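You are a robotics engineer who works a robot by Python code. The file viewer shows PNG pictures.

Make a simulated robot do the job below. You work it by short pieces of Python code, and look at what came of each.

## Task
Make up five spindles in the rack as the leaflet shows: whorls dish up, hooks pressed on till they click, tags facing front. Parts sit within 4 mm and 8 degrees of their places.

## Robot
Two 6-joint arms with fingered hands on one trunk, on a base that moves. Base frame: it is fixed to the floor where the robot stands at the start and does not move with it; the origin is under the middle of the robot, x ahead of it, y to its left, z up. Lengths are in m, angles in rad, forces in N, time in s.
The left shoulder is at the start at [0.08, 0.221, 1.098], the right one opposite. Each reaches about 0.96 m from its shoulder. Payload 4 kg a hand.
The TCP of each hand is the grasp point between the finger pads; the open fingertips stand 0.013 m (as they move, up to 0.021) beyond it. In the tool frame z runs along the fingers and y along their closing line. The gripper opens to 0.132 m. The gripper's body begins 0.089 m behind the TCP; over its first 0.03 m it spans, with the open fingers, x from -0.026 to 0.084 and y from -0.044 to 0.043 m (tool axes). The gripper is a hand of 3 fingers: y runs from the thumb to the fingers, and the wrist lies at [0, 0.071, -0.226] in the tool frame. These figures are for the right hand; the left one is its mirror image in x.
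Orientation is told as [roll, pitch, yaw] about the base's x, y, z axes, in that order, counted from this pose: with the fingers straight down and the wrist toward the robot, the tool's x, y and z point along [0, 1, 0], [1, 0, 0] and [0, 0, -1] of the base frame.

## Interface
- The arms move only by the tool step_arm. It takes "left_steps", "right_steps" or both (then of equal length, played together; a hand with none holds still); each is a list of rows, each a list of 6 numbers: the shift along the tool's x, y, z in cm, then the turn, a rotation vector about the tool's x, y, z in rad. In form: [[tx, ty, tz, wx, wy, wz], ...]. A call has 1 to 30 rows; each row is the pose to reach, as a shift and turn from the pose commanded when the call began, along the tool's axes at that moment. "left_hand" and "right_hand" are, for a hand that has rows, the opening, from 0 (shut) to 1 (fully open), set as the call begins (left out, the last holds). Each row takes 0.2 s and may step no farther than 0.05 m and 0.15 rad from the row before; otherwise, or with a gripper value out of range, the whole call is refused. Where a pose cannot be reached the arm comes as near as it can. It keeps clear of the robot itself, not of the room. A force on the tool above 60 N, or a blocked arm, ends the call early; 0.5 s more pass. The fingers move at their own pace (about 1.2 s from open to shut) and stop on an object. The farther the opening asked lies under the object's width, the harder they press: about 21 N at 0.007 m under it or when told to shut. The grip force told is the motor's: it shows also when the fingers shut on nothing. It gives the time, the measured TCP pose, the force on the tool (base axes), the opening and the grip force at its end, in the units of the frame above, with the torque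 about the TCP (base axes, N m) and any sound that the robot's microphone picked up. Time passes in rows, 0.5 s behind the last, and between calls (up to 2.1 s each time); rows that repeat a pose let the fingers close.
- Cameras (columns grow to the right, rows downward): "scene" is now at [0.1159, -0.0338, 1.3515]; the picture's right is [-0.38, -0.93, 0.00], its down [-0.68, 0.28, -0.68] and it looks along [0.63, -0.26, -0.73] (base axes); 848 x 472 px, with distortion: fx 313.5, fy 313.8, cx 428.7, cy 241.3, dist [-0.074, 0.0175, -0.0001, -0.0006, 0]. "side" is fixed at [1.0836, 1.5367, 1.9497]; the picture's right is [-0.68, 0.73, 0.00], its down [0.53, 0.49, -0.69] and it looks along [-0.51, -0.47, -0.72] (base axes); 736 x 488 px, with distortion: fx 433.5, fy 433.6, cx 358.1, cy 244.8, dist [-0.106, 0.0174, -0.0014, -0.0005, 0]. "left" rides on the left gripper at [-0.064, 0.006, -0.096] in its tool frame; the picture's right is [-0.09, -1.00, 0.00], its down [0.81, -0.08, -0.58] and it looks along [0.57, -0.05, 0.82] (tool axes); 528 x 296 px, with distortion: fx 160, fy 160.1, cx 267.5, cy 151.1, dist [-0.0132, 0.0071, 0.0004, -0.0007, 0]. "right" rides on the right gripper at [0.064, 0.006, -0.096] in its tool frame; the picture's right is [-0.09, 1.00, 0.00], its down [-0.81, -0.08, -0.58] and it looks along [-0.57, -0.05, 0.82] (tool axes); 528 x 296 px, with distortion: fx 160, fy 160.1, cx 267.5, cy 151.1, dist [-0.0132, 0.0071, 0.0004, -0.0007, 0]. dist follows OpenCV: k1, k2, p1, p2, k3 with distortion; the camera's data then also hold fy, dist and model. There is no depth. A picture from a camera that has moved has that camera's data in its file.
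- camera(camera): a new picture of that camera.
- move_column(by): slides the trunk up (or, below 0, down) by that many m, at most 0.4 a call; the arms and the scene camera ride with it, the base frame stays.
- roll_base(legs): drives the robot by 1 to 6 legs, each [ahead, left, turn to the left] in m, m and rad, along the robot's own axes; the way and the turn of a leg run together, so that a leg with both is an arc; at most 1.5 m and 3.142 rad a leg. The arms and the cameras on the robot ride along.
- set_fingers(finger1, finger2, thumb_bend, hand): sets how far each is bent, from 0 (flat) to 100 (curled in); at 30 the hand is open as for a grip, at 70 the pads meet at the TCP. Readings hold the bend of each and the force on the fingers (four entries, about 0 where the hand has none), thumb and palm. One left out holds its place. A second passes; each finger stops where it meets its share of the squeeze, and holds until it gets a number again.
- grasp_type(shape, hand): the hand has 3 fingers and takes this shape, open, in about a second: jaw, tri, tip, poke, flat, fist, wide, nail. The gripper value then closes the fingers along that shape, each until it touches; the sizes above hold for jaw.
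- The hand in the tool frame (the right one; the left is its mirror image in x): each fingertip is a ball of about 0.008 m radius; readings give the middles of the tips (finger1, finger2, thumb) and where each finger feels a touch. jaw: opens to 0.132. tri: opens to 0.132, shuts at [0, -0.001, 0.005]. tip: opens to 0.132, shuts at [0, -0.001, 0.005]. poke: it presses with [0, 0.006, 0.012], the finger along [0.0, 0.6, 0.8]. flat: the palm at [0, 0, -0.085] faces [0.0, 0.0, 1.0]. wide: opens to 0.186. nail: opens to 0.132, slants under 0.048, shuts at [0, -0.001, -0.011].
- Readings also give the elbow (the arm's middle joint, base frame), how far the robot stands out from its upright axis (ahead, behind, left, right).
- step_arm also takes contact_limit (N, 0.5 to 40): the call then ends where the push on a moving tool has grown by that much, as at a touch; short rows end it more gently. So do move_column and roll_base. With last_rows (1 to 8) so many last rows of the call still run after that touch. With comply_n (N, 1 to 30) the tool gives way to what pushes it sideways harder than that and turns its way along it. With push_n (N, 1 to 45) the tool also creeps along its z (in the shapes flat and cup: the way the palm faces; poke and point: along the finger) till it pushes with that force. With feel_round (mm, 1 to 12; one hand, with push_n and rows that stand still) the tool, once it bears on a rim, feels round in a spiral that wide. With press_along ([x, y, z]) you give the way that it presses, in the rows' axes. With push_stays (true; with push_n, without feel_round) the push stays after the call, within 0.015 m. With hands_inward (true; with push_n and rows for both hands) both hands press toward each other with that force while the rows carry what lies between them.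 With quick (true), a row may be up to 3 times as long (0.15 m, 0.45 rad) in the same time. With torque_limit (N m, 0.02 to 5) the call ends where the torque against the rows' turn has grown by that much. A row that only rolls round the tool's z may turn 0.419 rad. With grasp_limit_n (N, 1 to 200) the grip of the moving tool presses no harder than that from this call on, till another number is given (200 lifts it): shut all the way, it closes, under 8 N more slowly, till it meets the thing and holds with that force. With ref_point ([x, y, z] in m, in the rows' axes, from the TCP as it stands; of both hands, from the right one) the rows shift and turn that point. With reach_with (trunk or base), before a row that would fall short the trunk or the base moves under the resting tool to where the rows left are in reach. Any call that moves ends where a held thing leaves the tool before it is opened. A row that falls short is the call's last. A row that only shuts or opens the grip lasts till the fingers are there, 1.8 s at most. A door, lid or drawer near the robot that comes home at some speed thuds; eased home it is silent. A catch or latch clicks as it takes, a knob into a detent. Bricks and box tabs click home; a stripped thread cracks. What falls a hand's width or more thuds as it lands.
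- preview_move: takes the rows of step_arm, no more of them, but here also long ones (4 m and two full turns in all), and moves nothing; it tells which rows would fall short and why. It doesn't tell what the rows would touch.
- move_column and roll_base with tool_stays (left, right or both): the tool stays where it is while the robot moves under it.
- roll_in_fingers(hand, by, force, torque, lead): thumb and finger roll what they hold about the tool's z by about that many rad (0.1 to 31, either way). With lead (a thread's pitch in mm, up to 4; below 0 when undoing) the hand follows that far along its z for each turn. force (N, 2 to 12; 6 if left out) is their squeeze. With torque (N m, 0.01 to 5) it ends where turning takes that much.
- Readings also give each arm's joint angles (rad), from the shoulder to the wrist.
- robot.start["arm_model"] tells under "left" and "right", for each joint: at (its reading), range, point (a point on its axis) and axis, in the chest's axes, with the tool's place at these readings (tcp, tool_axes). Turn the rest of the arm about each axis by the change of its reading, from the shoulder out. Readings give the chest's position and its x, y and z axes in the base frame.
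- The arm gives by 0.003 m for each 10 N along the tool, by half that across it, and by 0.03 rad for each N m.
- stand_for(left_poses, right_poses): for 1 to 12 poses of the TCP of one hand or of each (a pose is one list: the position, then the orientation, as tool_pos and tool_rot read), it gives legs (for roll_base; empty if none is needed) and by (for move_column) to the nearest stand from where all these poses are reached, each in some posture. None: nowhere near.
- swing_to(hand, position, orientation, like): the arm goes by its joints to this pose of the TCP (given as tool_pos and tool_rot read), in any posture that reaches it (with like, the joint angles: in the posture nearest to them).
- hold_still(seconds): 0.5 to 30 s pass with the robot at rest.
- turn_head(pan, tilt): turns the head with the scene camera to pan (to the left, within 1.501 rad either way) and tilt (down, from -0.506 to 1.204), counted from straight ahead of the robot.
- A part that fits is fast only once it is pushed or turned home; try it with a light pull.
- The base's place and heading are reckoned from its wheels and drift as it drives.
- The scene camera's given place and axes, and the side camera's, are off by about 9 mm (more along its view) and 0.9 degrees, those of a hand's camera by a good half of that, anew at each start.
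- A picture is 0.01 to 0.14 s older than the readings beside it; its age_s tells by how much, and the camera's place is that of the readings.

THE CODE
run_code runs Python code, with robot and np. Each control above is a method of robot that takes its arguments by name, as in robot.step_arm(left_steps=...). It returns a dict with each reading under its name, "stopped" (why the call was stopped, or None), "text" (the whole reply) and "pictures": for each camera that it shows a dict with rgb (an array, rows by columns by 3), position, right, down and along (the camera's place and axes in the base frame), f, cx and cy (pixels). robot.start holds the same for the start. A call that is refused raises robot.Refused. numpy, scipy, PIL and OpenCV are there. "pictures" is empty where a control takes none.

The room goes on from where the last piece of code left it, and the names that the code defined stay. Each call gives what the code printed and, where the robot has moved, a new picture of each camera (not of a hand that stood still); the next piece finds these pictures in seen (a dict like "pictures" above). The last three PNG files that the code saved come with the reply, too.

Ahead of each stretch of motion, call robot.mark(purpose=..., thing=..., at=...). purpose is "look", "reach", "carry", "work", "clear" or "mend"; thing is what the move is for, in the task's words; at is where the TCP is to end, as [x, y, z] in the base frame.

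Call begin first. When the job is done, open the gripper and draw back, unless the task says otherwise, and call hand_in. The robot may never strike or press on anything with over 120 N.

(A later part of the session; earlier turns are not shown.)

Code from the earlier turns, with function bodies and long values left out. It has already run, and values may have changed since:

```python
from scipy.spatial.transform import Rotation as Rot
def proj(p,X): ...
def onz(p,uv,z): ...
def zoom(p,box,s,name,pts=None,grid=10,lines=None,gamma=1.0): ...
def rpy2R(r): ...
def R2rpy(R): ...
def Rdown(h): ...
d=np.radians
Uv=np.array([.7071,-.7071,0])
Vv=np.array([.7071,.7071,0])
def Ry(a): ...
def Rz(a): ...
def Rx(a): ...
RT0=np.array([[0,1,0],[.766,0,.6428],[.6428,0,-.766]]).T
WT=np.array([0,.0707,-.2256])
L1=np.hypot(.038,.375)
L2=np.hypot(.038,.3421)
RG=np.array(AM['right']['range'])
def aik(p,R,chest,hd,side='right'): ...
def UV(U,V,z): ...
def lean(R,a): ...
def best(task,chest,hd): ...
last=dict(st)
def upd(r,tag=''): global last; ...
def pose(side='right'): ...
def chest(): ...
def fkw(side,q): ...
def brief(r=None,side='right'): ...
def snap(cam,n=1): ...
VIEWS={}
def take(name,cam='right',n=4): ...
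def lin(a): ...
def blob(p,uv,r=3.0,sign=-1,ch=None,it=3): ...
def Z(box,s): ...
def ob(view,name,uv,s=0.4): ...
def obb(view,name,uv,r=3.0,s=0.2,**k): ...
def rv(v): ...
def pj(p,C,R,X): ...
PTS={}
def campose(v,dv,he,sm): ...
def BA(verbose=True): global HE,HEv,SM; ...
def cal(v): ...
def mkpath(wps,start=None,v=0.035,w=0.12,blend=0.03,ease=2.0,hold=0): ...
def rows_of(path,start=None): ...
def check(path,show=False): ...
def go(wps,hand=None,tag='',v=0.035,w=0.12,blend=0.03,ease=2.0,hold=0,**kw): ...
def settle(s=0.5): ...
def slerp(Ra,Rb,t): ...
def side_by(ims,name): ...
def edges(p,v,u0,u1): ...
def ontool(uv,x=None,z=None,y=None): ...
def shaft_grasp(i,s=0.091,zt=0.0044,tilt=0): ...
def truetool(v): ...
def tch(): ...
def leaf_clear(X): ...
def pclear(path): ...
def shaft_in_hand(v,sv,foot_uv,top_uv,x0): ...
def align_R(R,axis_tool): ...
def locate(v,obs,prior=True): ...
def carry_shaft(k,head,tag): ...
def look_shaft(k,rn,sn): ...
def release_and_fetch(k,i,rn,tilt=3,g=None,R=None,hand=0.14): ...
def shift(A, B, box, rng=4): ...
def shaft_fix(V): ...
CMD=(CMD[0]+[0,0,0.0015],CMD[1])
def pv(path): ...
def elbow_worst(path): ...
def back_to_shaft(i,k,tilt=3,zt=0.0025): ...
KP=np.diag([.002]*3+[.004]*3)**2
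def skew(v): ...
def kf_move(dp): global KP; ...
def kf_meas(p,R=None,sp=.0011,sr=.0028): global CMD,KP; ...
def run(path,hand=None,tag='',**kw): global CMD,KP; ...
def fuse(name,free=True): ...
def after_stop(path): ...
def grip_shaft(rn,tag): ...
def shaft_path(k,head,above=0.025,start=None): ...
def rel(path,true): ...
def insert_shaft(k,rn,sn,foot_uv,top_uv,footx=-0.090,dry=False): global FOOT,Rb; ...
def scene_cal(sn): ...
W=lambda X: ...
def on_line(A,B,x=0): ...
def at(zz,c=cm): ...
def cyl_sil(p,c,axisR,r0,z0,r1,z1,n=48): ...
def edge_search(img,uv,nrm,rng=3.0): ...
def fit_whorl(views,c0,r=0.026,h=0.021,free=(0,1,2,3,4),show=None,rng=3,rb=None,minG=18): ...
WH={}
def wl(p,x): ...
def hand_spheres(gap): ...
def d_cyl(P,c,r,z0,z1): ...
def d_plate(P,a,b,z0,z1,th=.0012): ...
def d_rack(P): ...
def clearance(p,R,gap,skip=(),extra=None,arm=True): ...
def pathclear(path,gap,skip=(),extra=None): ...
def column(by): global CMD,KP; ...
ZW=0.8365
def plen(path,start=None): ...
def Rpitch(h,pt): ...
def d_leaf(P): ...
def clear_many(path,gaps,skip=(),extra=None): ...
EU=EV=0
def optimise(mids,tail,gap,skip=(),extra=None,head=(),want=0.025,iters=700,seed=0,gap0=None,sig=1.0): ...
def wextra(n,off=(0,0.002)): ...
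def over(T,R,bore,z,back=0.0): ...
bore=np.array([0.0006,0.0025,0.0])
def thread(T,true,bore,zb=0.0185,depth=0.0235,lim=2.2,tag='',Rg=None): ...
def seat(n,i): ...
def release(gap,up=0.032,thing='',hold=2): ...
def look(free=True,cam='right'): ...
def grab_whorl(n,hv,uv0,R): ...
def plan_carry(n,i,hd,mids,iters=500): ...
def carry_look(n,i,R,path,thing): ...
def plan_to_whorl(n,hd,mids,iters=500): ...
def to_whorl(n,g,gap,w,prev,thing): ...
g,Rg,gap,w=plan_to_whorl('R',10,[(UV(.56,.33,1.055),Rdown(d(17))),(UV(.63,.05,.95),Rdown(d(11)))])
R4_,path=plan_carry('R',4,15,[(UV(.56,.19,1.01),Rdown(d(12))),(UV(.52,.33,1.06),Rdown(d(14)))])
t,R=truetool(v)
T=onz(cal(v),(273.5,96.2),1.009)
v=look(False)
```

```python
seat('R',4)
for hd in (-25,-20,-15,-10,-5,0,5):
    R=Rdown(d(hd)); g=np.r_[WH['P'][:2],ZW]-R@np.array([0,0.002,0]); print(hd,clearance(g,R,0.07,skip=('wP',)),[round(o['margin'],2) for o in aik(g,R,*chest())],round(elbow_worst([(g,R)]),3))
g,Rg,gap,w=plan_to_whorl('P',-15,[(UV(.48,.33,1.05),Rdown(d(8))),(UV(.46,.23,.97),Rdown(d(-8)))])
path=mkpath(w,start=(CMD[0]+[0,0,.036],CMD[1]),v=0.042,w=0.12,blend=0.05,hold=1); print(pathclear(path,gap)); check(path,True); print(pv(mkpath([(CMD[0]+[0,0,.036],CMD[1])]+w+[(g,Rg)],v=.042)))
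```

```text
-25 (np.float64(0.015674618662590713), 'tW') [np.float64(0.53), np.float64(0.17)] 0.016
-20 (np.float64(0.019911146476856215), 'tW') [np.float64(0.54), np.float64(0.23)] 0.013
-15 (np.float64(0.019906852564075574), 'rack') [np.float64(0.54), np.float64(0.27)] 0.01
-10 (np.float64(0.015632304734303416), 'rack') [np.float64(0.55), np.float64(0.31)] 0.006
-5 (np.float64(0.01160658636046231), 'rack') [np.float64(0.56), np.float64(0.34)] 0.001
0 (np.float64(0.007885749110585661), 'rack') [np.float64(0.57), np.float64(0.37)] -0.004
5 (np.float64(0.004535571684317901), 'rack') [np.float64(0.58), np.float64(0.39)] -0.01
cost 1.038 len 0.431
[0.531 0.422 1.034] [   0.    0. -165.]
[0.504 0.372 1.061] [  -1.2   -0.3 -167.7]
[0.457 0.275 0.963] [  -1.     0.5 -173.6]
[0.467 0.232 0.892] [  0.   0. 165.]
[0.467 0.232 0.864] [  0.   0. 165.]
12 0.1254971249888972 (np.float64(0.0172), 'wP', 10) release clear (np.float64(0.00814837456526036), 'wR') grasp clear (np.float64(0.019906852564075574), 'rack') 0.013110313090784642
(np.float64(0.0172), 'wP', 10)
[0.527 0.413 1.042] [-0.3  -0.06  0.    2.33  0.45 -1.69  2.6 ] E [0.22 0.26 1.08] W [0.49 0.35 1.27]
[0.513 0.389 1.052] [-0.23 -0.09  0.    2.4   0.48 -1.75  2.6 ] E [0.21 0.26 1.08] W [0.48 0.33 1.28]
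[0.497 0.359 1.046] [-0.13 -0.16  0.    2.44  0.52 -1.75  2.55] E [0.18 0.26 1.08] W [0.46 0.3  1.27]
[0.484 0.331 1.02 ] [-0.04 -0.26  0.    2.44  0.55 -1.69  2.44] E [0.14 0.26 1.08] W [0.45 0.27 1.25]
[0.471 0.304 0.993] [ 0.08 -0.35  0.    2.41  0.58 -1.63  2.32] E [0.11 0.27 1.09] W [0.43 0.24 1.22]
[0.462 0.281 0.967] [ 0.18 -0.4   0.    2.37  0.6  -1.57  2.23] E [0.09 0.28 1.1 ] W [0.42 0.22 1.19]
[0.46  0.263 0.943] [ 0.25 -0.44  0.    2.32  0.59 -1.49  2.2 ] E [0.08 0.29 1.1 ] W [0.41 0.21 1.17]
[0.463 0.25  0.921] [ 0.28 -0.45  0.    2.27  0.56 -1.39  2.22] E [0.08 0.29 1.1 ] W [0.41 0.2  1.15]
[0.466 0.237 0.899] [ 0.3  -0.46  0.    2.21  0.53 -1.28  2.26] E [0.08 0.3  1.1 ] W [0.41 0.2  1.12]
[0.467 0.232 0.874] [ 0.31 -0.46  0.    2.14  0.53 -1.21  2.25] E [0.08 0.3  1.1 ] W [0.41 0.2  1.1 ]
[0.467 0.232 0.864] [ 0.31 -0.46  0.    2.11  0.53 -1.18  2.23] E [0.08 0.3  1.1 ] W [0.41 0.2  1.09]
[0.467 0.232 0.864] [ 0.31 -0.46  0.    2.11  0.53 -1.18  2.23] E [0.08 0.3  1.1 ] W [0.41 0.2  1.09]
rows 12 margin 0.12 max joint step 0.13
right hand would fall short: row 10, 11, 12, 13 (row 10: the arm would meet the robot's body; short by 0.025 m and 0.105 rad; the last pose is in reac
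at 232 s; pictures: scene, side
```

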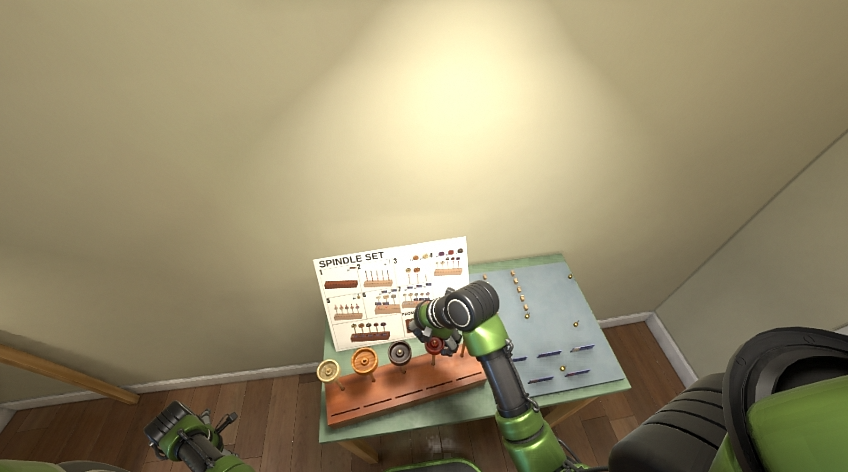

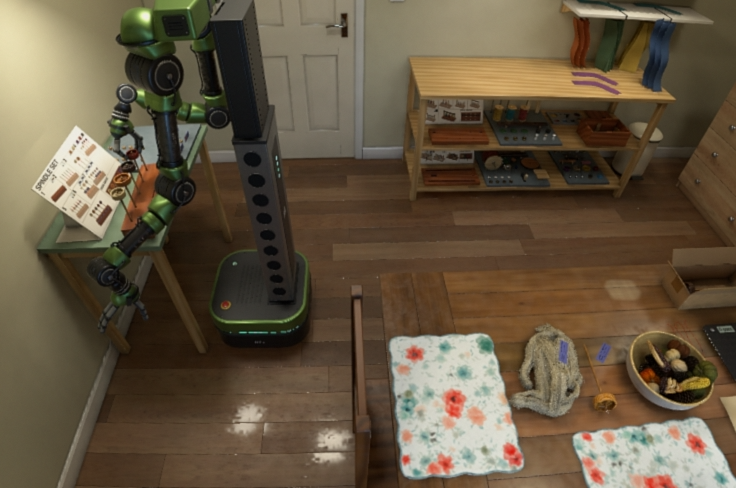

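```python
print(RG, WT, np.round(RT0,3), L1,L2)
c,h=chest(); print(c,h,c@Uv,c@Vv)
print(robot.preview_move(right_steps=rows_of(mkpath([(CMD[0]+[0,0,.036],CMD[1])]+w+[(g,Rg)],v=.042)))['text'][:900])
def ew(o,dU=0,dV=0): 
    U,V=o['E']@Uv-dU,o['E']@Vv-dV; return V-0.278-max(0,U-0.07)
for hd in range(-180,180,15):
    R=Rdown(d(hd)); gg=np.r_[WH['P'][:2],ZW]-R@np.array([0,0.002,0]); os_=aik(gg,R,c,h)
    cl=clearance(gg,R,0.068,skip=('wP',))
    print(hd,round(cl[0],3),cl[1],[(round(float(o['margin']),2),np.round(o['q'][4:],2).tolist()) for o in os_],round(ew(os_[0]),3))
```

```text
[[-1.8675  1.8675]
 [-1.1519  2.1642]
 [ 0.      0.    ]
 [ 0.0349  2.5656]
 [-2.8623  2.8623]
 [-2.0071  2.0071]
 [-3.002   3.002 ]] [ 0.      0.0707 -0.2256] [[ 0.     0.766  0.643]
 [ 1.     0.     0.   ]
 [ 0.     0.643 -0.766]] 0.3769204160031664 0.34420402379983883
[0.427  0.2505 1.4548] -0.773 0.12480314999999999 0.47906024999999997
right hand would fall short: row 10, 11, 12, 13 (row 10: the arm would meet the robot's body; short by 0.025 m and 0.105 rad; the last pose is in reach with the trunk moved by 0.1 m; with reach_with the robot looks for a place from which the rows are in reach)
right fingertips at the last pose, as now bent (base frame): [[0.463, -0.171, 0.831], [0.47, -0.148, 0.831], [0.523, -0.174, 0.832]]
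-180 -0.001 rack [(-0.12, [-0.52, -2.13, -0.89]), (-0.12, [2.62, 2.13, 2.26])] -0.122
-165 -0.008 rack [(0.0, [-0.61, -2.01, -1.1]), (0.0, [2.53, 2.01, 2.05])] -0.112
-150 -0.006 rack [(0.14, [-0.67, -1.86, -1.29]), (0.14, [2.47, 1.86, 1.85])] -0.1
-135 -0.01 rack [(0.31, [-0.7, -1.7, -1.48]), (0.31, [2.45, 1.7, 1.66])] -0.087
-120 -0.002 rack [(0.48, [-0.69, -1.53, -1.67]), (0.42, [2.45, 1.53, 1.47])] -0.073
-105 0.012 rack [(0.57, [-0.66, -1.34, -1.88]), (0.38, [2.48, 1.34, 1.26])] -0.056
-90 0.01 tW [(0.55, [-0.58, -1.15, -2.13]), (0.3, [2.57, 1.15, 1.01])] -0.038
-75 0.003 tW [(0.53, [-0.42, -0.98, -2.45]), (0.14, [2.72, 0.98, 0.69])] -0.023
-60 -0.002 tW [(0.14, [-0.18, -0.87, -2.87]), (-0.1, [2.97, 0.87, 0.28])] -0.011
-45 0.0 tW [(0.05, [0.12, -0.86, 2.95]), (-0.16, [-3.02, 0.86, -0.19])] 0.002
-30 0.012 tW [(0.48, [0.38, -0.95, 2.53]), (0.1, [-2.76, 0.95, -0.62])] 0.013
-15 0.02 rack [(0.54, [0.55, -1.12, 2.19]), (0.27, [-2.59, 1.12, -0.95])] 0.01
0 0.008 rack [(0.57, [0.65, -1.3, 1.92]), (0.37, [-2.49, 1.3, -1.22])] -0.004
15 -0.0 rack [(0.52, [0.69, -1.49, 1.71]), (0.41, [-2.45, 1.49, -1.43])] -0.024
30 -0.008 rack [(0.34, [0.7, -1.67, 1.51]), (0.34, [-2.44, 1.67, -1.63])] -0.047
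45 -0.003 rack [(0.17, [0.67, -1.83, 1.33]), (0.17, [-2.47, 1.83, -1.82])] -0.07
60 0.005 tC [(0.03, [0.62, -1.98, 1.13]), (0.03, [-2.52, 1.98, -2.01])] -0.091
75 0.008 tW [(-0.1, [0.54, -2.11, 0.93]), (-0.1, [-2.6, 2.11, -2.21])] -0.109
90 -0.001 tW [(-0.2, [0.43, -2.21, 0.7]), (-0.2, [-2.71, 2.21, -2.44])] -0.123
105 -0.006 tW [(-0.28, [0.28, -2.29, 0.45]), (-0.28, [-2.86, 2.29, -2.7])] -0.133
120 -0.004 tW [(-0.32, [0.11, -2.33, 0.17]), (-0.32, [-3.03, 2.33, -2.97])] -0.138
135 -0.007 tW [(-0.32, [-0.07, -2.33, -0.12]), (-0.32, [3.07, 2.33, 3.03])] -0.139
150 -0.002 tW [(-0.29, [-0.25, -2.3, -0.39]), (-0.29, [2.89, 2.3, 2.75])] -0.137
165 0.009 rack [(-0.22, [-0.4, -2.23, -0.65]), (-0.22, [2.74, 2.23, 2.49])] -0.131
at 232 s; pictures: scene, side
```

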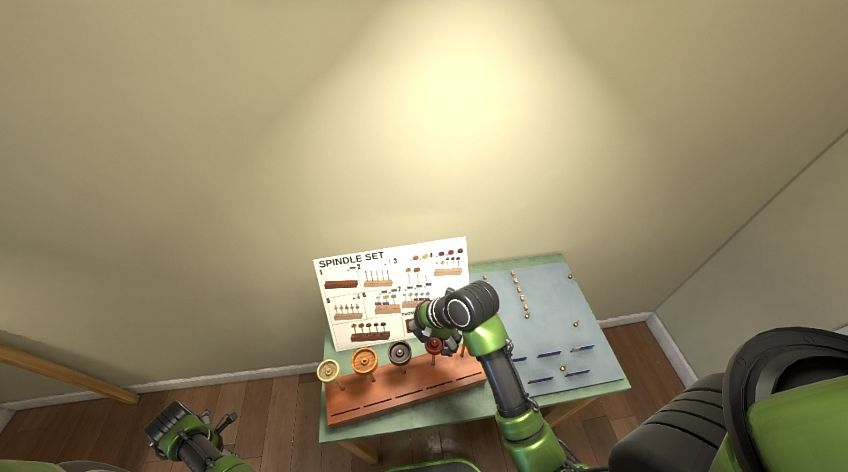

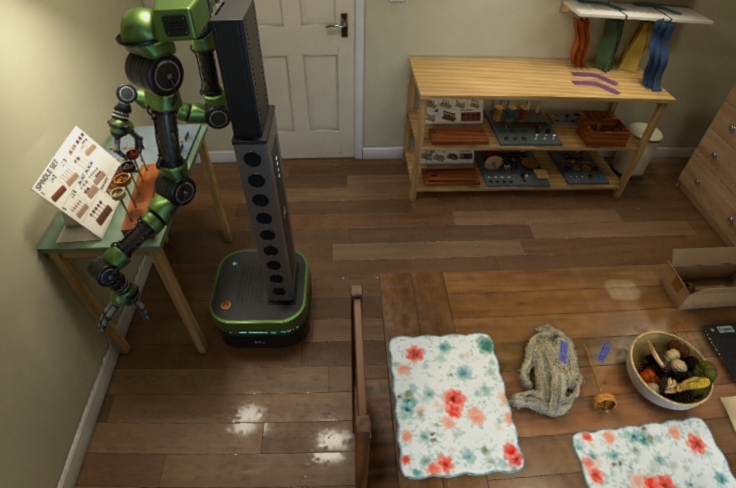

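```python
ims=[]
for v,k in [('R44','k4'),('R44','k2'),('R34','k2'),('R39','k4'),('R49','k4'),('R38','k4'),('R44','k1'),('R43','k2')]:
    p=cal(v); c=proj(p,PTS[k]+[0,0,.008]); c=c.astype(int)
    ims.append(zoom(VIEWS[v],(c[0]-22,c[1]-22,c[0]+22,c[1]+22),9,None,grid=10,pts=proj(p,np.array([[*PTS[k][:2],z] for z in (.818,.828,.838,.848)])),gamma=0.8))
side_by(ims[:4],'a.png'); side_by(ims[4:],'b.png')
zoom(VIEWS['R51'],(0,0,230,140),7,'c.png',grid=0)
print(robot.start['text'][:1500])
```

```text
clock: 0.0
left_tool_pos: [0.6883, 0.4425, 0.5067]
left_tool_rot: [0.185, -0.465, -0.043]
left_force: [-0.2, 0.3, -0.3]
left_wrist_torque: [0.02, 0.02, 0.0]
left_finger_gap: 0.132
left_grip_force: 0.1
left_shape: jaw
left_bend: [30.0, 30.0, 30.0]
left_finger forces: [0.0, 0.0, 0.0, 0.1, 0.1, 0.0]
left_fingertips: [[-0.0118, 0.0742, 0.0048], [0.0121, 0.0742, 0.005], [0.0003, -0.0748, 0.0041]]
left_joint angles: [0.311, 0.677, 0.0, 0.738, -0.215, -1.59, -0.237]
left_elbow: [0.3324, 0.301, 0.8306]
right_tool_pos: [0.2263, -0.3469, 1.1451]
right_tool_rot: [0.001, 0.001, 0.0]
right_force: [0.2, -0.5, -0.4]
right_wrist_torque: [-0.02, 0.0, 0.0]
right_finger_gap: 0.1317
right_grip_force: 0.2
right_shape: jaw
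right_bend: [30.0, 30.0, 30.0]
right_finger forces: [0.0, 0.1, 0.0, 0.0, 0.0, 0.0]
right_fingertips: [[0.0121, 0.0737, 0.0051], [-0.0117, 0.0743, 0.0052], [-0.0009, -0.0744, 0.0039]]
right_joint angles: [0.527, 1.346, 0.0, 2.279, 0.365, 2.005, -0.26]
right_elbow: [0.4041, -0.4091, 1.0507]
trunk travel left (down, up): [-0.35, 0.49]
robot x, y, heading: [0.001, 0.001, -0.0]
stands out: [0.769, 0.29, 0.464, 0.484]
chest position: [0.0031, 0.0009, 1.0973]
chest axes: [[1.0, 0.0, -0.0031], [0.0, 1.0, 0.0002], [0.0031, -0.0002, 1.0]]
head pan, tilt: [-0.389, 0.822]
at 232 s; pictures: a.png, b.png, c.png
```

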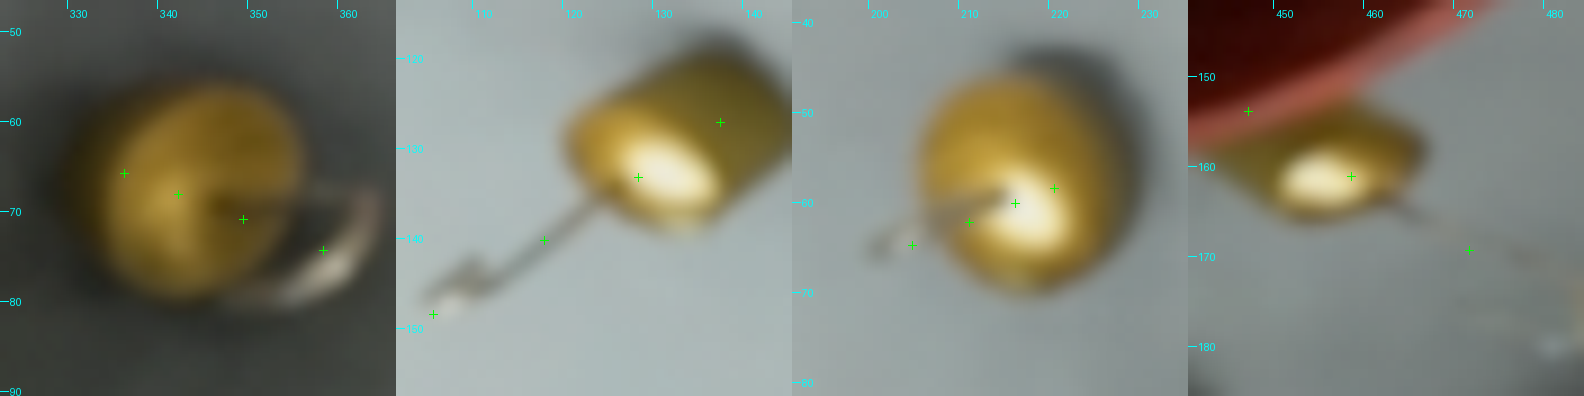

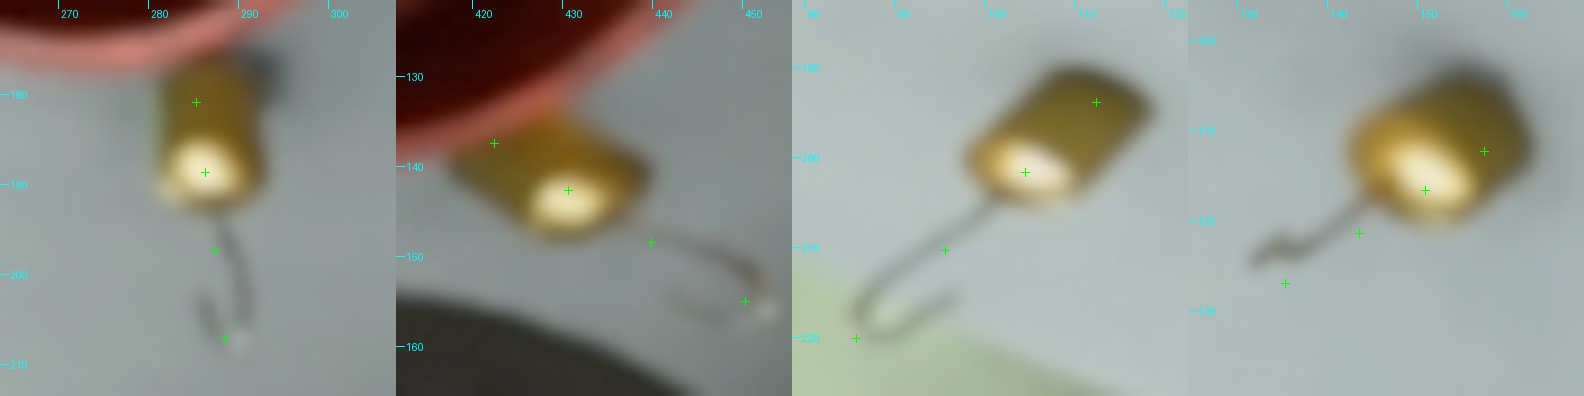

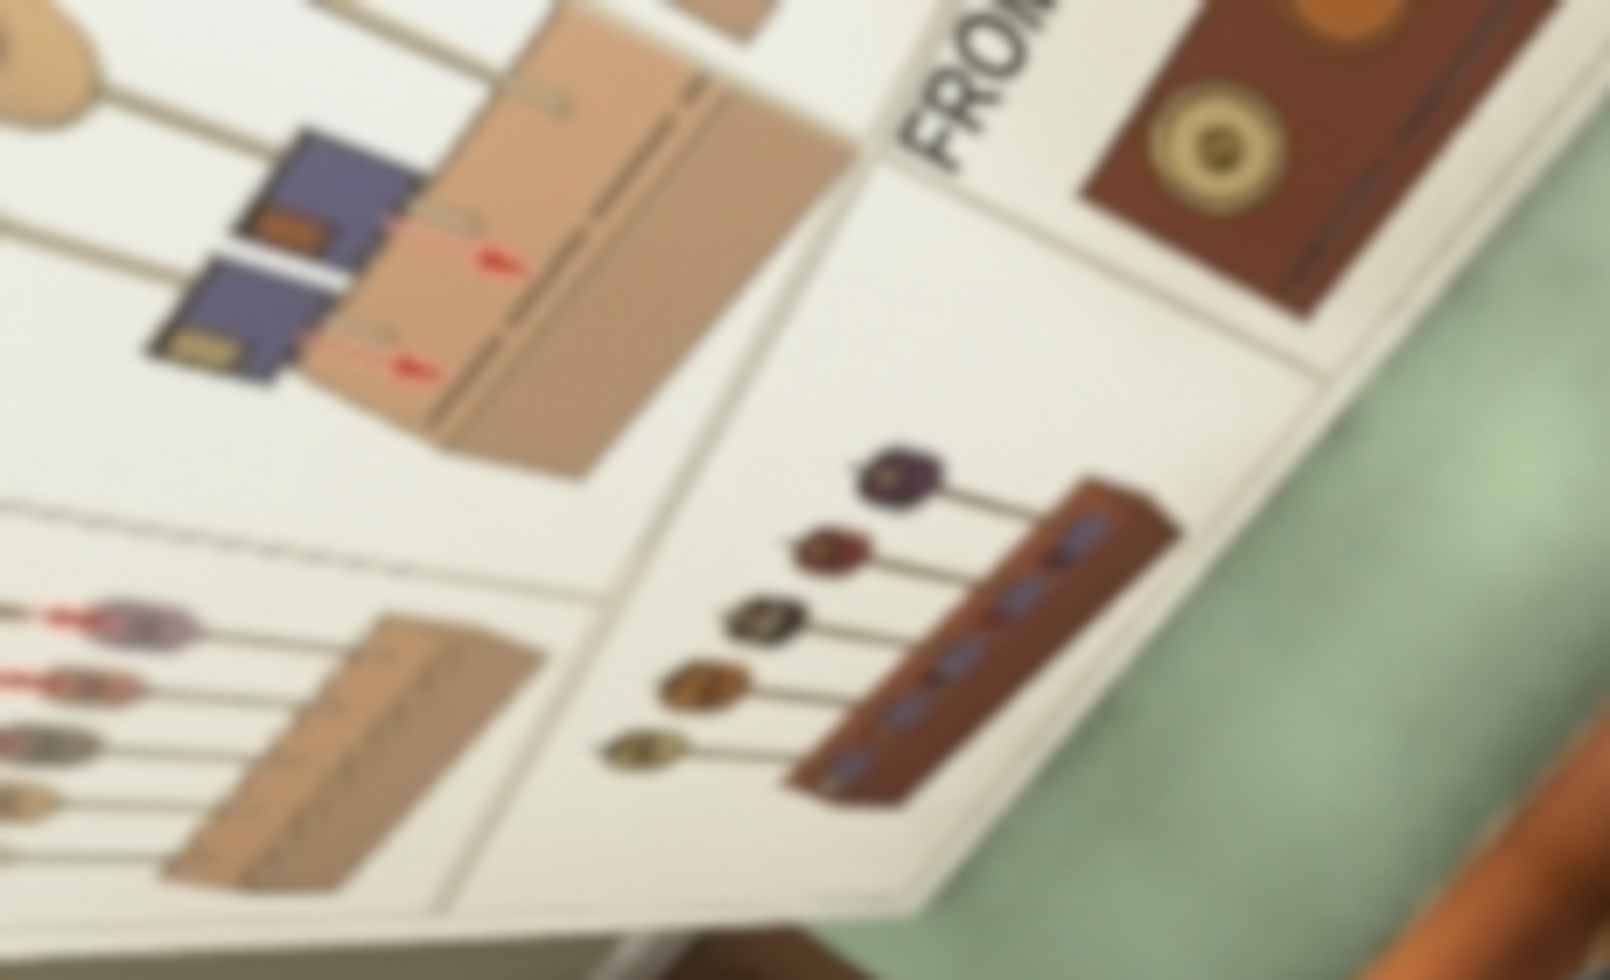

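```python
c,h=chest()
def famA(p,R,c,h,dU,dV):
    os_=aik(p,R,c+dU*np.r_[Uv[:2],0]+dV*np.r_[Vv[:2],0],h)
    if not os_: return -9,9,None
    o=[o for o in os_ if o['q'][5]<0][0]
    return (o['margin'] if o['q'][6]>-0.5 else -1),ew(o,dU,dV),o
for dU,dV in [(0,0),(0,-.05),(0,-.08),(0,-.11),(-.02,-.08)]:
    print('--',dU,dV)
    R=Rdown(d(-15)); gg=np.r_[WH['P'][:2],ZW]; print('P',[round(x,3) for x in famA(gg,R,c,h,dU,dV)[:2]])
    for nm,X in [(k,np.r_[PTS[k][:2],.833]) for k in ['k1','k2','k3','k4','k5']]+[('T%d'%i,np.r_[PTS['T%d'%i][:2],1.015]) for i in range(1,6)]+[('T%dhi'%i,np.r_[PTS['T%d'%i][:2],1.065]) for i in (1,5)]:
        ok=[hd for hd in range(-60,100,5) if (lambda a:a[0]>.1 and a[1]<-.012)(famA(X,Rdown(d(hd)),c,h,dU,dV))]
        print('  ',nm,(ok[0],ok[-1]) if ok else None,end='')
    print()
```

```text
-- 0 0
P [np.float64(0.541), np.float64(0.013)]
   k1 (-40, 60)   k2 (-50, 55)   k3 (-60, 20)   k4 (-60, 40)   k5 None   T1 (25, 85)   T2 (20, 75)   T3 (10, 60)   T4 (0, 45)   T5 (-15, 35)   T1hi (25, 75)   T5hi (-15, 20)
-- 0 -0.05
P [np.float64(0.526), np.float64(-0.009)]
   k1 (-35, 65)   k2 (-45, 55)   k3 (-60, 30)   k4 (-60, 40)   k5 (-60, -35)   T1 (30, 95)   T2 (20, 80)   T3 (15, 70)   T4 (5, 55)   T5 (-10, 40)   T1hi (30, 85)   T5hi (-5, 30)
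-- 0 -0.08
P [np.float64(0.417), np.float64(-0.03)]
   k1 (-30, 70)   k2 (-40, 60)   k3 (-40, 35)   k4 (-60, 40)   k5 (-60, -20)   T1 (30, 95)   T2 (25, 85)   T3 (20, 75)   T4 (10, 60)   T5 (-5, 45)   T1hi (30, 90)   T5hi (0, 35)
-- 0 -0.11
P [np.float64(0.24), np.float64(-0.051)]
   k1 (-25, 70)   k2 (-40, 65)   k3 (-20, 40)   k4 (-60, 40)   k5 (-55, -5)   T1 (30, 95)   T2 (25, 90)   T3 (20, 80)   T4 (10, 65)   T5 (0, 50)   T1hi (30, 95)   T5hi (5, 40)
-- -0.02 -0.08
P [np.float64(0.417), np.float64(-0.041)]
   k1 (-30, 70)   k2 (-40, 65)   k3 (-55, 35)   k4 (-60, 45)   k5 (-60, -40)   T1 (30, 95)   T2 (20, 85)   T3 (15, 75)   T4 (5, 60)   T5 (-5, 45)   T1hi (30, 90)   T5hi (-5, 35)
at 232 s; pictures: none, as the robot has not moved
```

```python
GW=(np.eye(3),np.zeros(3))
def pose(side='right'): return GW[0]@np.array(last[side+'_tool_pos'])+GW[1],GW[0]@rpy2R(last[side+'_tool_rot'])
def chest(): return GW[0]@np.array(last['chest position'])+GW[1],last['robot x, y, heading'][2]+np.arctan2(GW[0][1,0],GW[0][0,0])
def snap(cam,n=1):
    ps=[robot.camera(camera=cam)['pictures'][cam] for i in range(n)]
    p=dict(ps[-1]); p['rgb']=np.clip(np.mean([q['rgb'].astype(float) for q in ps],0)+.5,0,255).astype(np.uint8); p['all']=ps
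    if cam!='side':
        p['position']=GW[0]@np.array(p['position'])+GW[1]
        for k in ('right','down','along'): p[k]=GW[0]@np.array(p[k])
    return p
def regauge(yaw,dxy,about):
    global GW,CMD
    Q=Rz(yaw); a=np.r_[about[:2],0]; t=a-Q@a+np.r_[dxy[:2],0]
    GW=(Q@GW[0],Q@GW[1]+t); CMD=(Q@CMD[0]+t,Q@CMD[1]); print('GW yaw mrad',round(1000*np.arctan2(GW[0][1,0],GW[0][0,0]),1),'shift at TCP mm',np.round(1000*(CMD[0]-GW[0].T@(CMD[0]-GW[1])),1))
def basepose():
    x,y,h=last['robot x, y, heading']; return GW[0]@np.array([x,y,0])+GW[1],GW[0]@Rz(h)
def roll(legs,**kw):
    global CMD,KP
    b0,B0=basepose(); r=upd(robot.roll_base(legs=legs,**kw),'roll'); b1,B1=basepose(); Q=B1@B0.T
    CMD=(b1+Q@(CMD[0]-b0),Q@CMD[1]); KP+=np.diag([.0008]*3+[.0015]*3)**2; p,R=pose()
    print('roll',r['stopped'],'t',r['clock'],r['robot x, y, heading'],'UV',np.round([b1@Uv,b1@Vv],4),'tool vs cmd',np.round(1000*(p-CMD[0]),1),np.round(1000*Rot.from_matrix(R@CMD[1].T).as_rotvec())); kf_meas(p,R); return r
def bf(p): return [float(x) for x in GW[0].T@(np.array(p)-GW[1])]
gap=0.069
release(gap,up=0.045,thing='padauk whorl'); v0=look()
robot.mark(purpose='reach',thing='purple whorl',at=bf(g))
roll([[0,-0.10,0]]); EV=-0.10
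v=look(); s=look(cam='scene')
names=[k for k in PTS if k[0] in 'Thlrk']; X=np.array([PTS[k] for k in names])
zoom(VIEWS[s],(270,260,610,440),4.5,'a.png',pts=proj(cal(s),X),grid=10)
P=proj(cal(v),X); zoom(VIEWS[v],(130,0,430,190),5,'b.png',pts=P,grid=10); print(v,{k:np.round(q,1).tolist() for k,q in zip(names,P) if 0<q[0]<528 and 0<q[1]<190})
```

```text
[release] t 234.5 stop  | pos [ 0.6723 -0.0775  1.0457] err mm [-1.8 -0.  -1.6] mrad [-1. -1.  2.] F [-0.7, -0.5, 0.8] T [-0.02, 0.0, 0.01] gap 0.068 grip 0.2
roll None t 236.5 [0.3544, 0.1785, -0.775] UV [0.1244 0.3768] tool vs cmd [-2.2  1.   0.6] [-1.  0.  4.]
R53 {'h1': [164.5, 183.7], 'h2': [181.1, 166.4], 'h3': [201.0, 145.6], 'h4': [225.4, 120.4], 'h5': [255.6, 89.0], 'k3': [437.5, 3.2], 'rBL': [143.3, 185.9], 'rBR': [261.4, 50.4], 'rFR': [305.1, 102.9], 'l1R': [192.7, 188.5], 'l2L': [194.9, 186.7], 'l2R': [211.5, 172.1], 'l3L': [213.9, 169.9], 'l3R': [233.8, 152.2], 'l4L': [236.7, 149.7], 'l4R': [260.9, 128.4], 'l5L': [264.3, 125.5], 'l5R': [294.6, 98.9], 'T4': [196.6, 174.7], 'T5': [246.3, 128.2]}
at 236 s; pictures: scene, right, left, side, a.png, b.png
```

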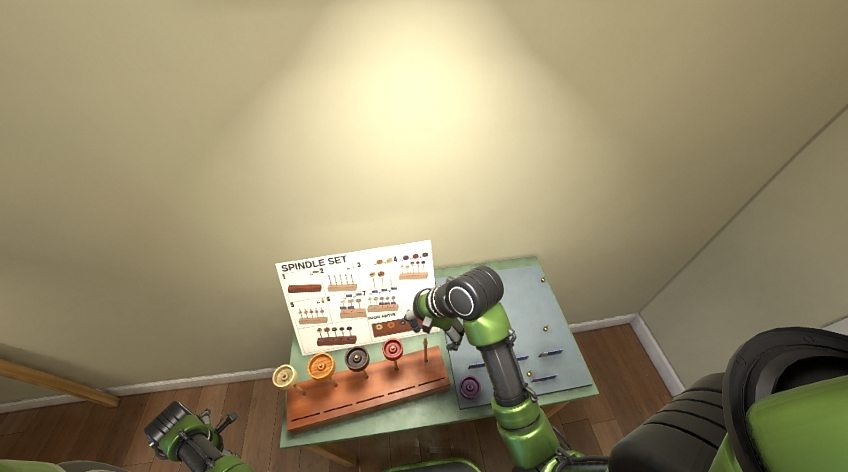

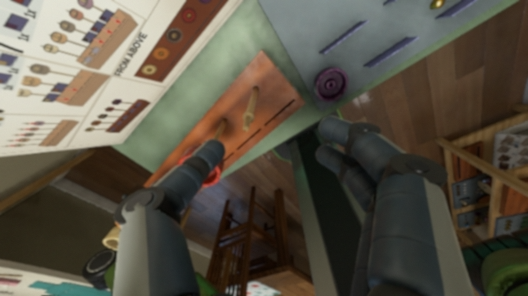

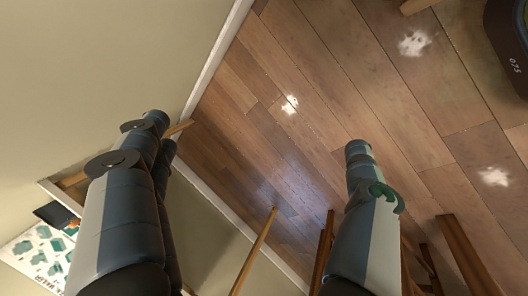

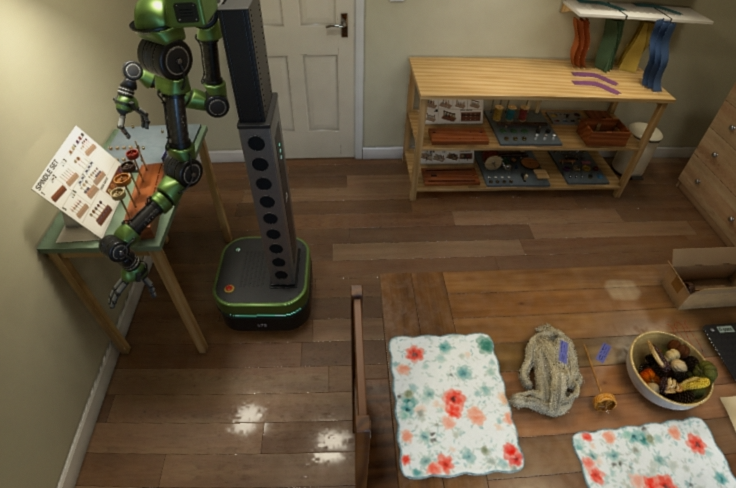

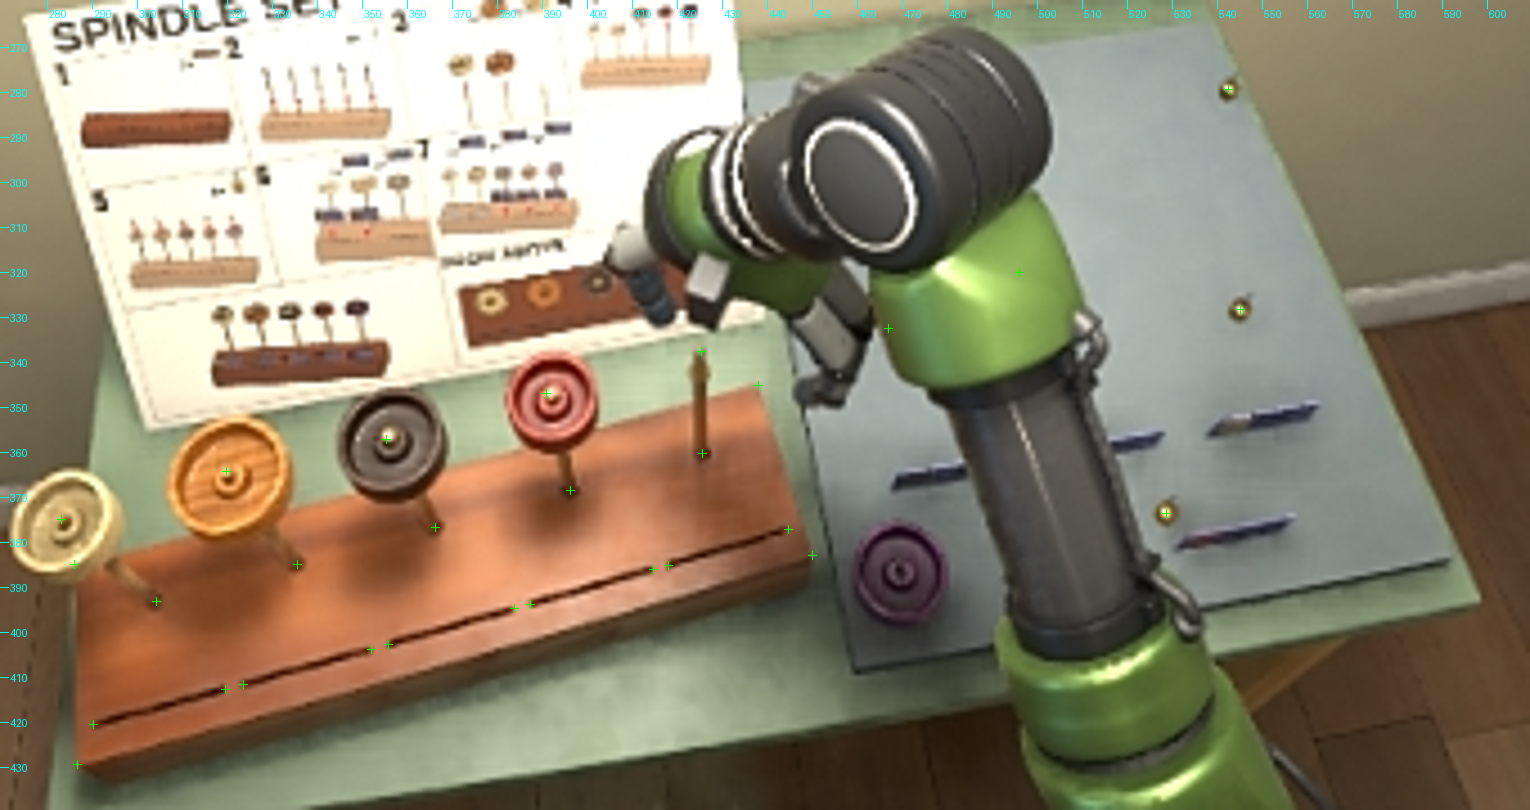

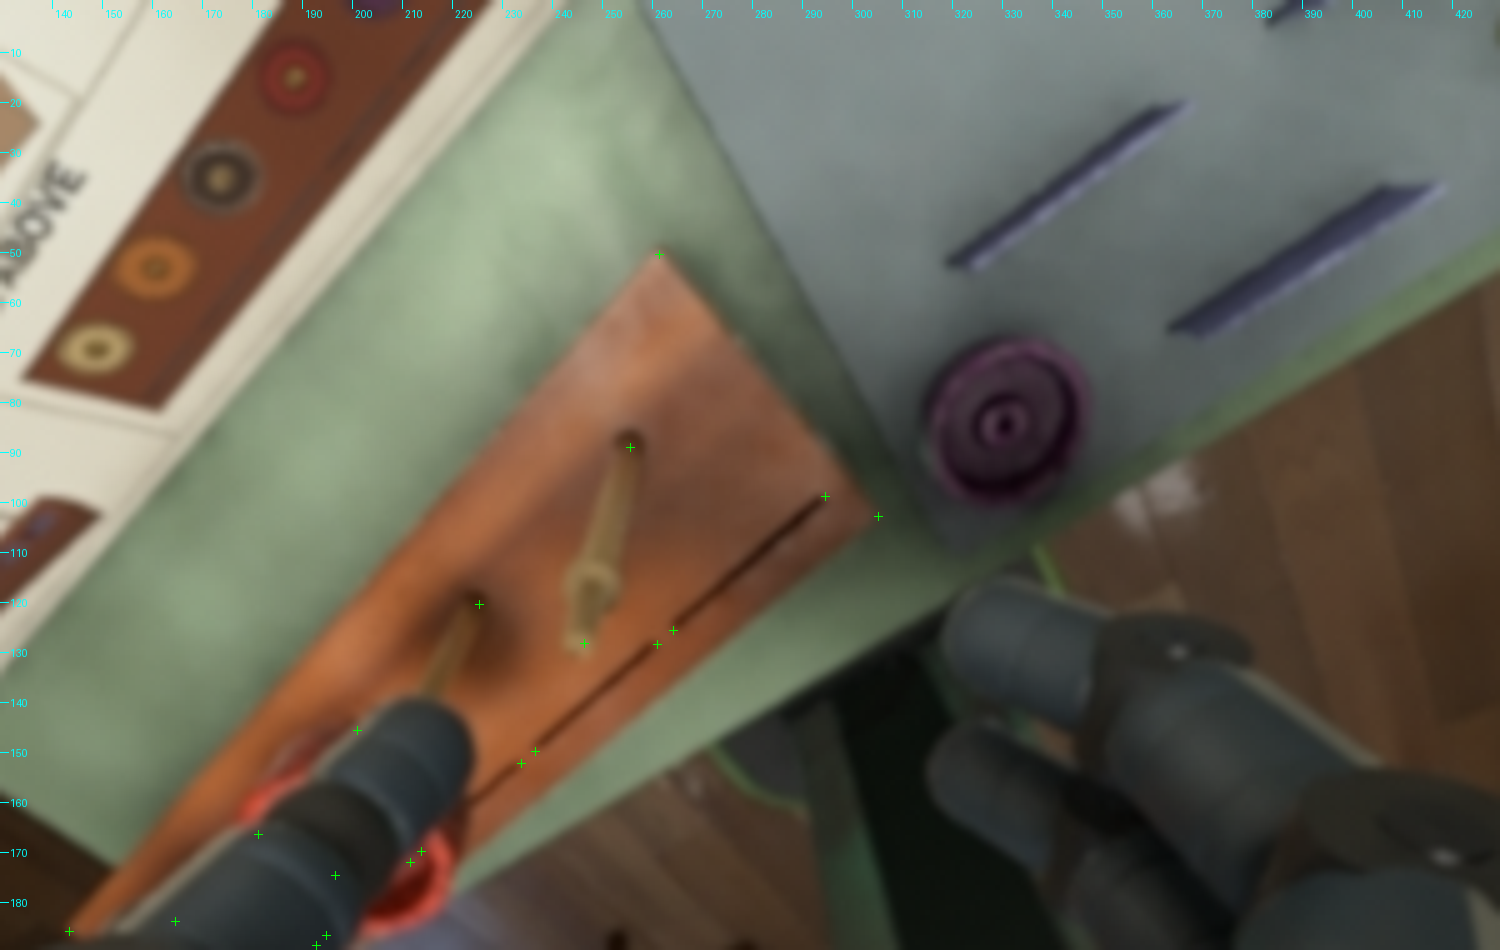

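```python
def elbow_worst(path):
    c,h=chest(); q=np.array(last['right_joint angles']); w=-9
    for p,R in path:
        os_=aik(p,R,c,h)
        if not os_: return 9
        o=min(os_,key=lambda o:np.abs(o['q']-q).sum()); q=o['q']; w=max(w,ew(o,EU,EV))
    return w
print(EU,EV)
Rg=Rdown(d(-15)); g=np.r_[WH['P'][:2],ZW]-Rg@np.array([0,0.002,0])
w=optimise([(UV(.485,.25,1.01),Rdown(d(0)))],[(g+[0,0,0.06],Rg),(g+[0,0,0.028],Rg)],gap,want=0.025,iters=400)
for a in w: print(np.round([a[0]@Uv,a[0]@Vv,a[0][2]],3),np.round(np.degrees(R2rpy(a[1])),1))
path=mkpath(w,v=0.036,w=0.12,blend=0.05,hold=1); print(pathclear(path,gap),check(path,True),elbow_worst(path+[(g,Rg)]),pv(path+[(g,Rg)]))
print([ (round(clearance(*a,gap)[0],3),clearance(*a,gap)[1]) for a in path])
```

```text
0 -0.1
cost 0.305 len 0.305
[0.508 0.282 1.024] [ -0.5   0.1 172.1]
[0.467 0.232 0.897] [  0.   0. 165.]
[0.467 0.232 0.864] [  0.   0. 165.]
[0.531 0.319 1.045] [-0.32 -0.05  0.    2.32  0.43 -1.69  2.63] E [0.22 0.17 1.08] W [0.49 0.26 1.27]
[0.526 0.311 1.04 ] [-0.31 -0.08  0.    2.34  0.38 -1.65  2.68] E [0.21 0.16 1.08] W [0.48 0.25 1.27]
[0.519 0.3   1.034] [-0.3  -0.13  0.    2.37  0.33 -1.6   2.75] E [0.19 0.16 1.08] W [0.47 0.25 1.26]
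[0.512 0.289 1.025] [-0.29 -0.18  0.    2.38  0.27 -1.55  2.81] E [0.18 0.15 1.08] W [0.46 0.24 1.25]
[0.504 0.278 1.008] [-0.28 -0.24  0.    2.38  0.24 -1.48  2.84] E [0.15 0.15 1.08] W [0.45 0.23 1.23]
[0.496 0.266 0.984] [-0.26 -0.31  0.    2.36  0.23 -1.39  2.84] E [0.13 0.14 1.09] W [0.44 0.22 1.21]
[0.486 0.255 0.955] [-0.23 -0.38  0.    2.32  0.23 -1.28  2.81] E [0.1  0.14 1.09] W [0.43 0.22 1.18]
[0.477 0.244 0.926] [-0.2  -0.43  0.    2.27  0.24 -1.18  2.79] E [0.08 0.13 1.1 ] W [0.42 0.21 1.15]
[0.469 0.234 0.896] [-0.17 -0.47  0.    2.21  0.25 -1.08  2.76] E [0.07 0.14 1.1 ] W [0.41 0.2  1.12]
[0.467 0.232 0.872] [-0.17 -0.48  0.    2.14  0.26 -1.01  2.73] E [0.07 0.14 1.1 ] W [0.41 0.2  1.1 ]
[0.467 0.232 0.864] [-0.17 -0.48  0.    2.12  0.26 -0.99  2.73] E [0.07 0.14 1.1 ] W [0.41 0.2  1.09]
[0.467 0.232 0.864] [-0.17 -0.48  0.    2.12  0.26 -0.99  2.73] E [0.07 0.14 1.1 ] W [0.41 0.2  1.09]
rows 12 margin 0.17 max joint step 0.11
(np.float64(0.0132), 'S5', 2) 0.16500032932589415 -0.042108826793817 every row is in reach
[(np.float64(0.024), 'S5'), (np.float64(0.019), 'S5'), (np.float64(0.013), 'S5'), (np.float64(0.013), 'S5'), (np.float64(0.021), 'S5'), (np.float64(0.026), 'S5'), (np.float64(0.035), 'S5'), (np.float64(0.049), 'S5'), (np.float64(0.037), 'rack'), (np.float64(0.024), 'wP'), (np.float64(0.017), 'wP'), (np.float64(0.017), 'wP')]
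at 236 s; pictures: scene, side
```

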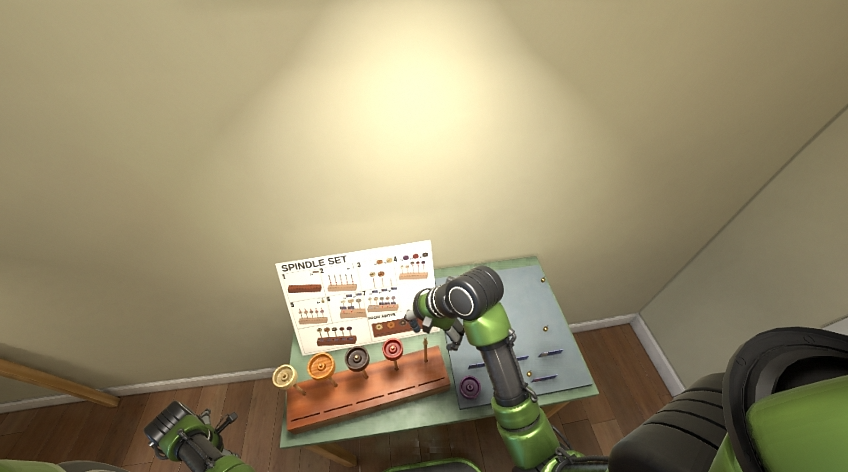

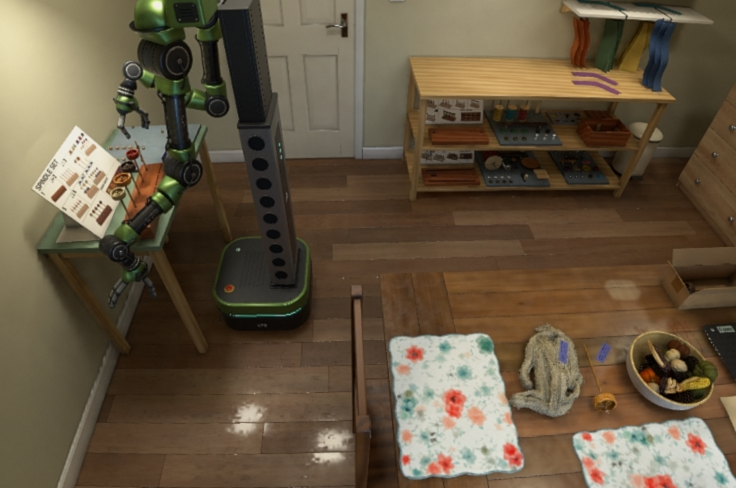

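```python
w[0]=(UV(.497,.268,1.028),Rdown(d(-4)))
path=mkpath(w,v=0.036,w=0.12,blend=0.05,hold=1); print(pathclear(path,gap),check(path),elbow_worst(path))
run(path,tag='to P'); v=look(); P=proj(cal(v),np.array([PTS[k] for k in ['wP','rFR','l5R','l5L']])); print(P)
zoom(VIEWS[v],(140,50,380,200),6,'b.png',pts=P,grid=10)
```

```text
(np.float64(0.017), 'wP', 9) 0.15180694680200357 -0.04245689061857402
[to P] t 239.0 stop  | pos [ 0.4928 -0.1668  0.8653] err mm [-2.1 -0.6  0.8] mrad [ 3. -1.  2.] F [-0.3, 0.7, 0.2] T [0.0, 0.02, -0.03] gap 0.0684 grip 0.1
[[270.9424 129.5166]
 [237.041  189.3991]
 [215.2684 191.9976]
 [208.9035 232.7652]]
at 239 s; pictures: scene, right, side, b.png
```

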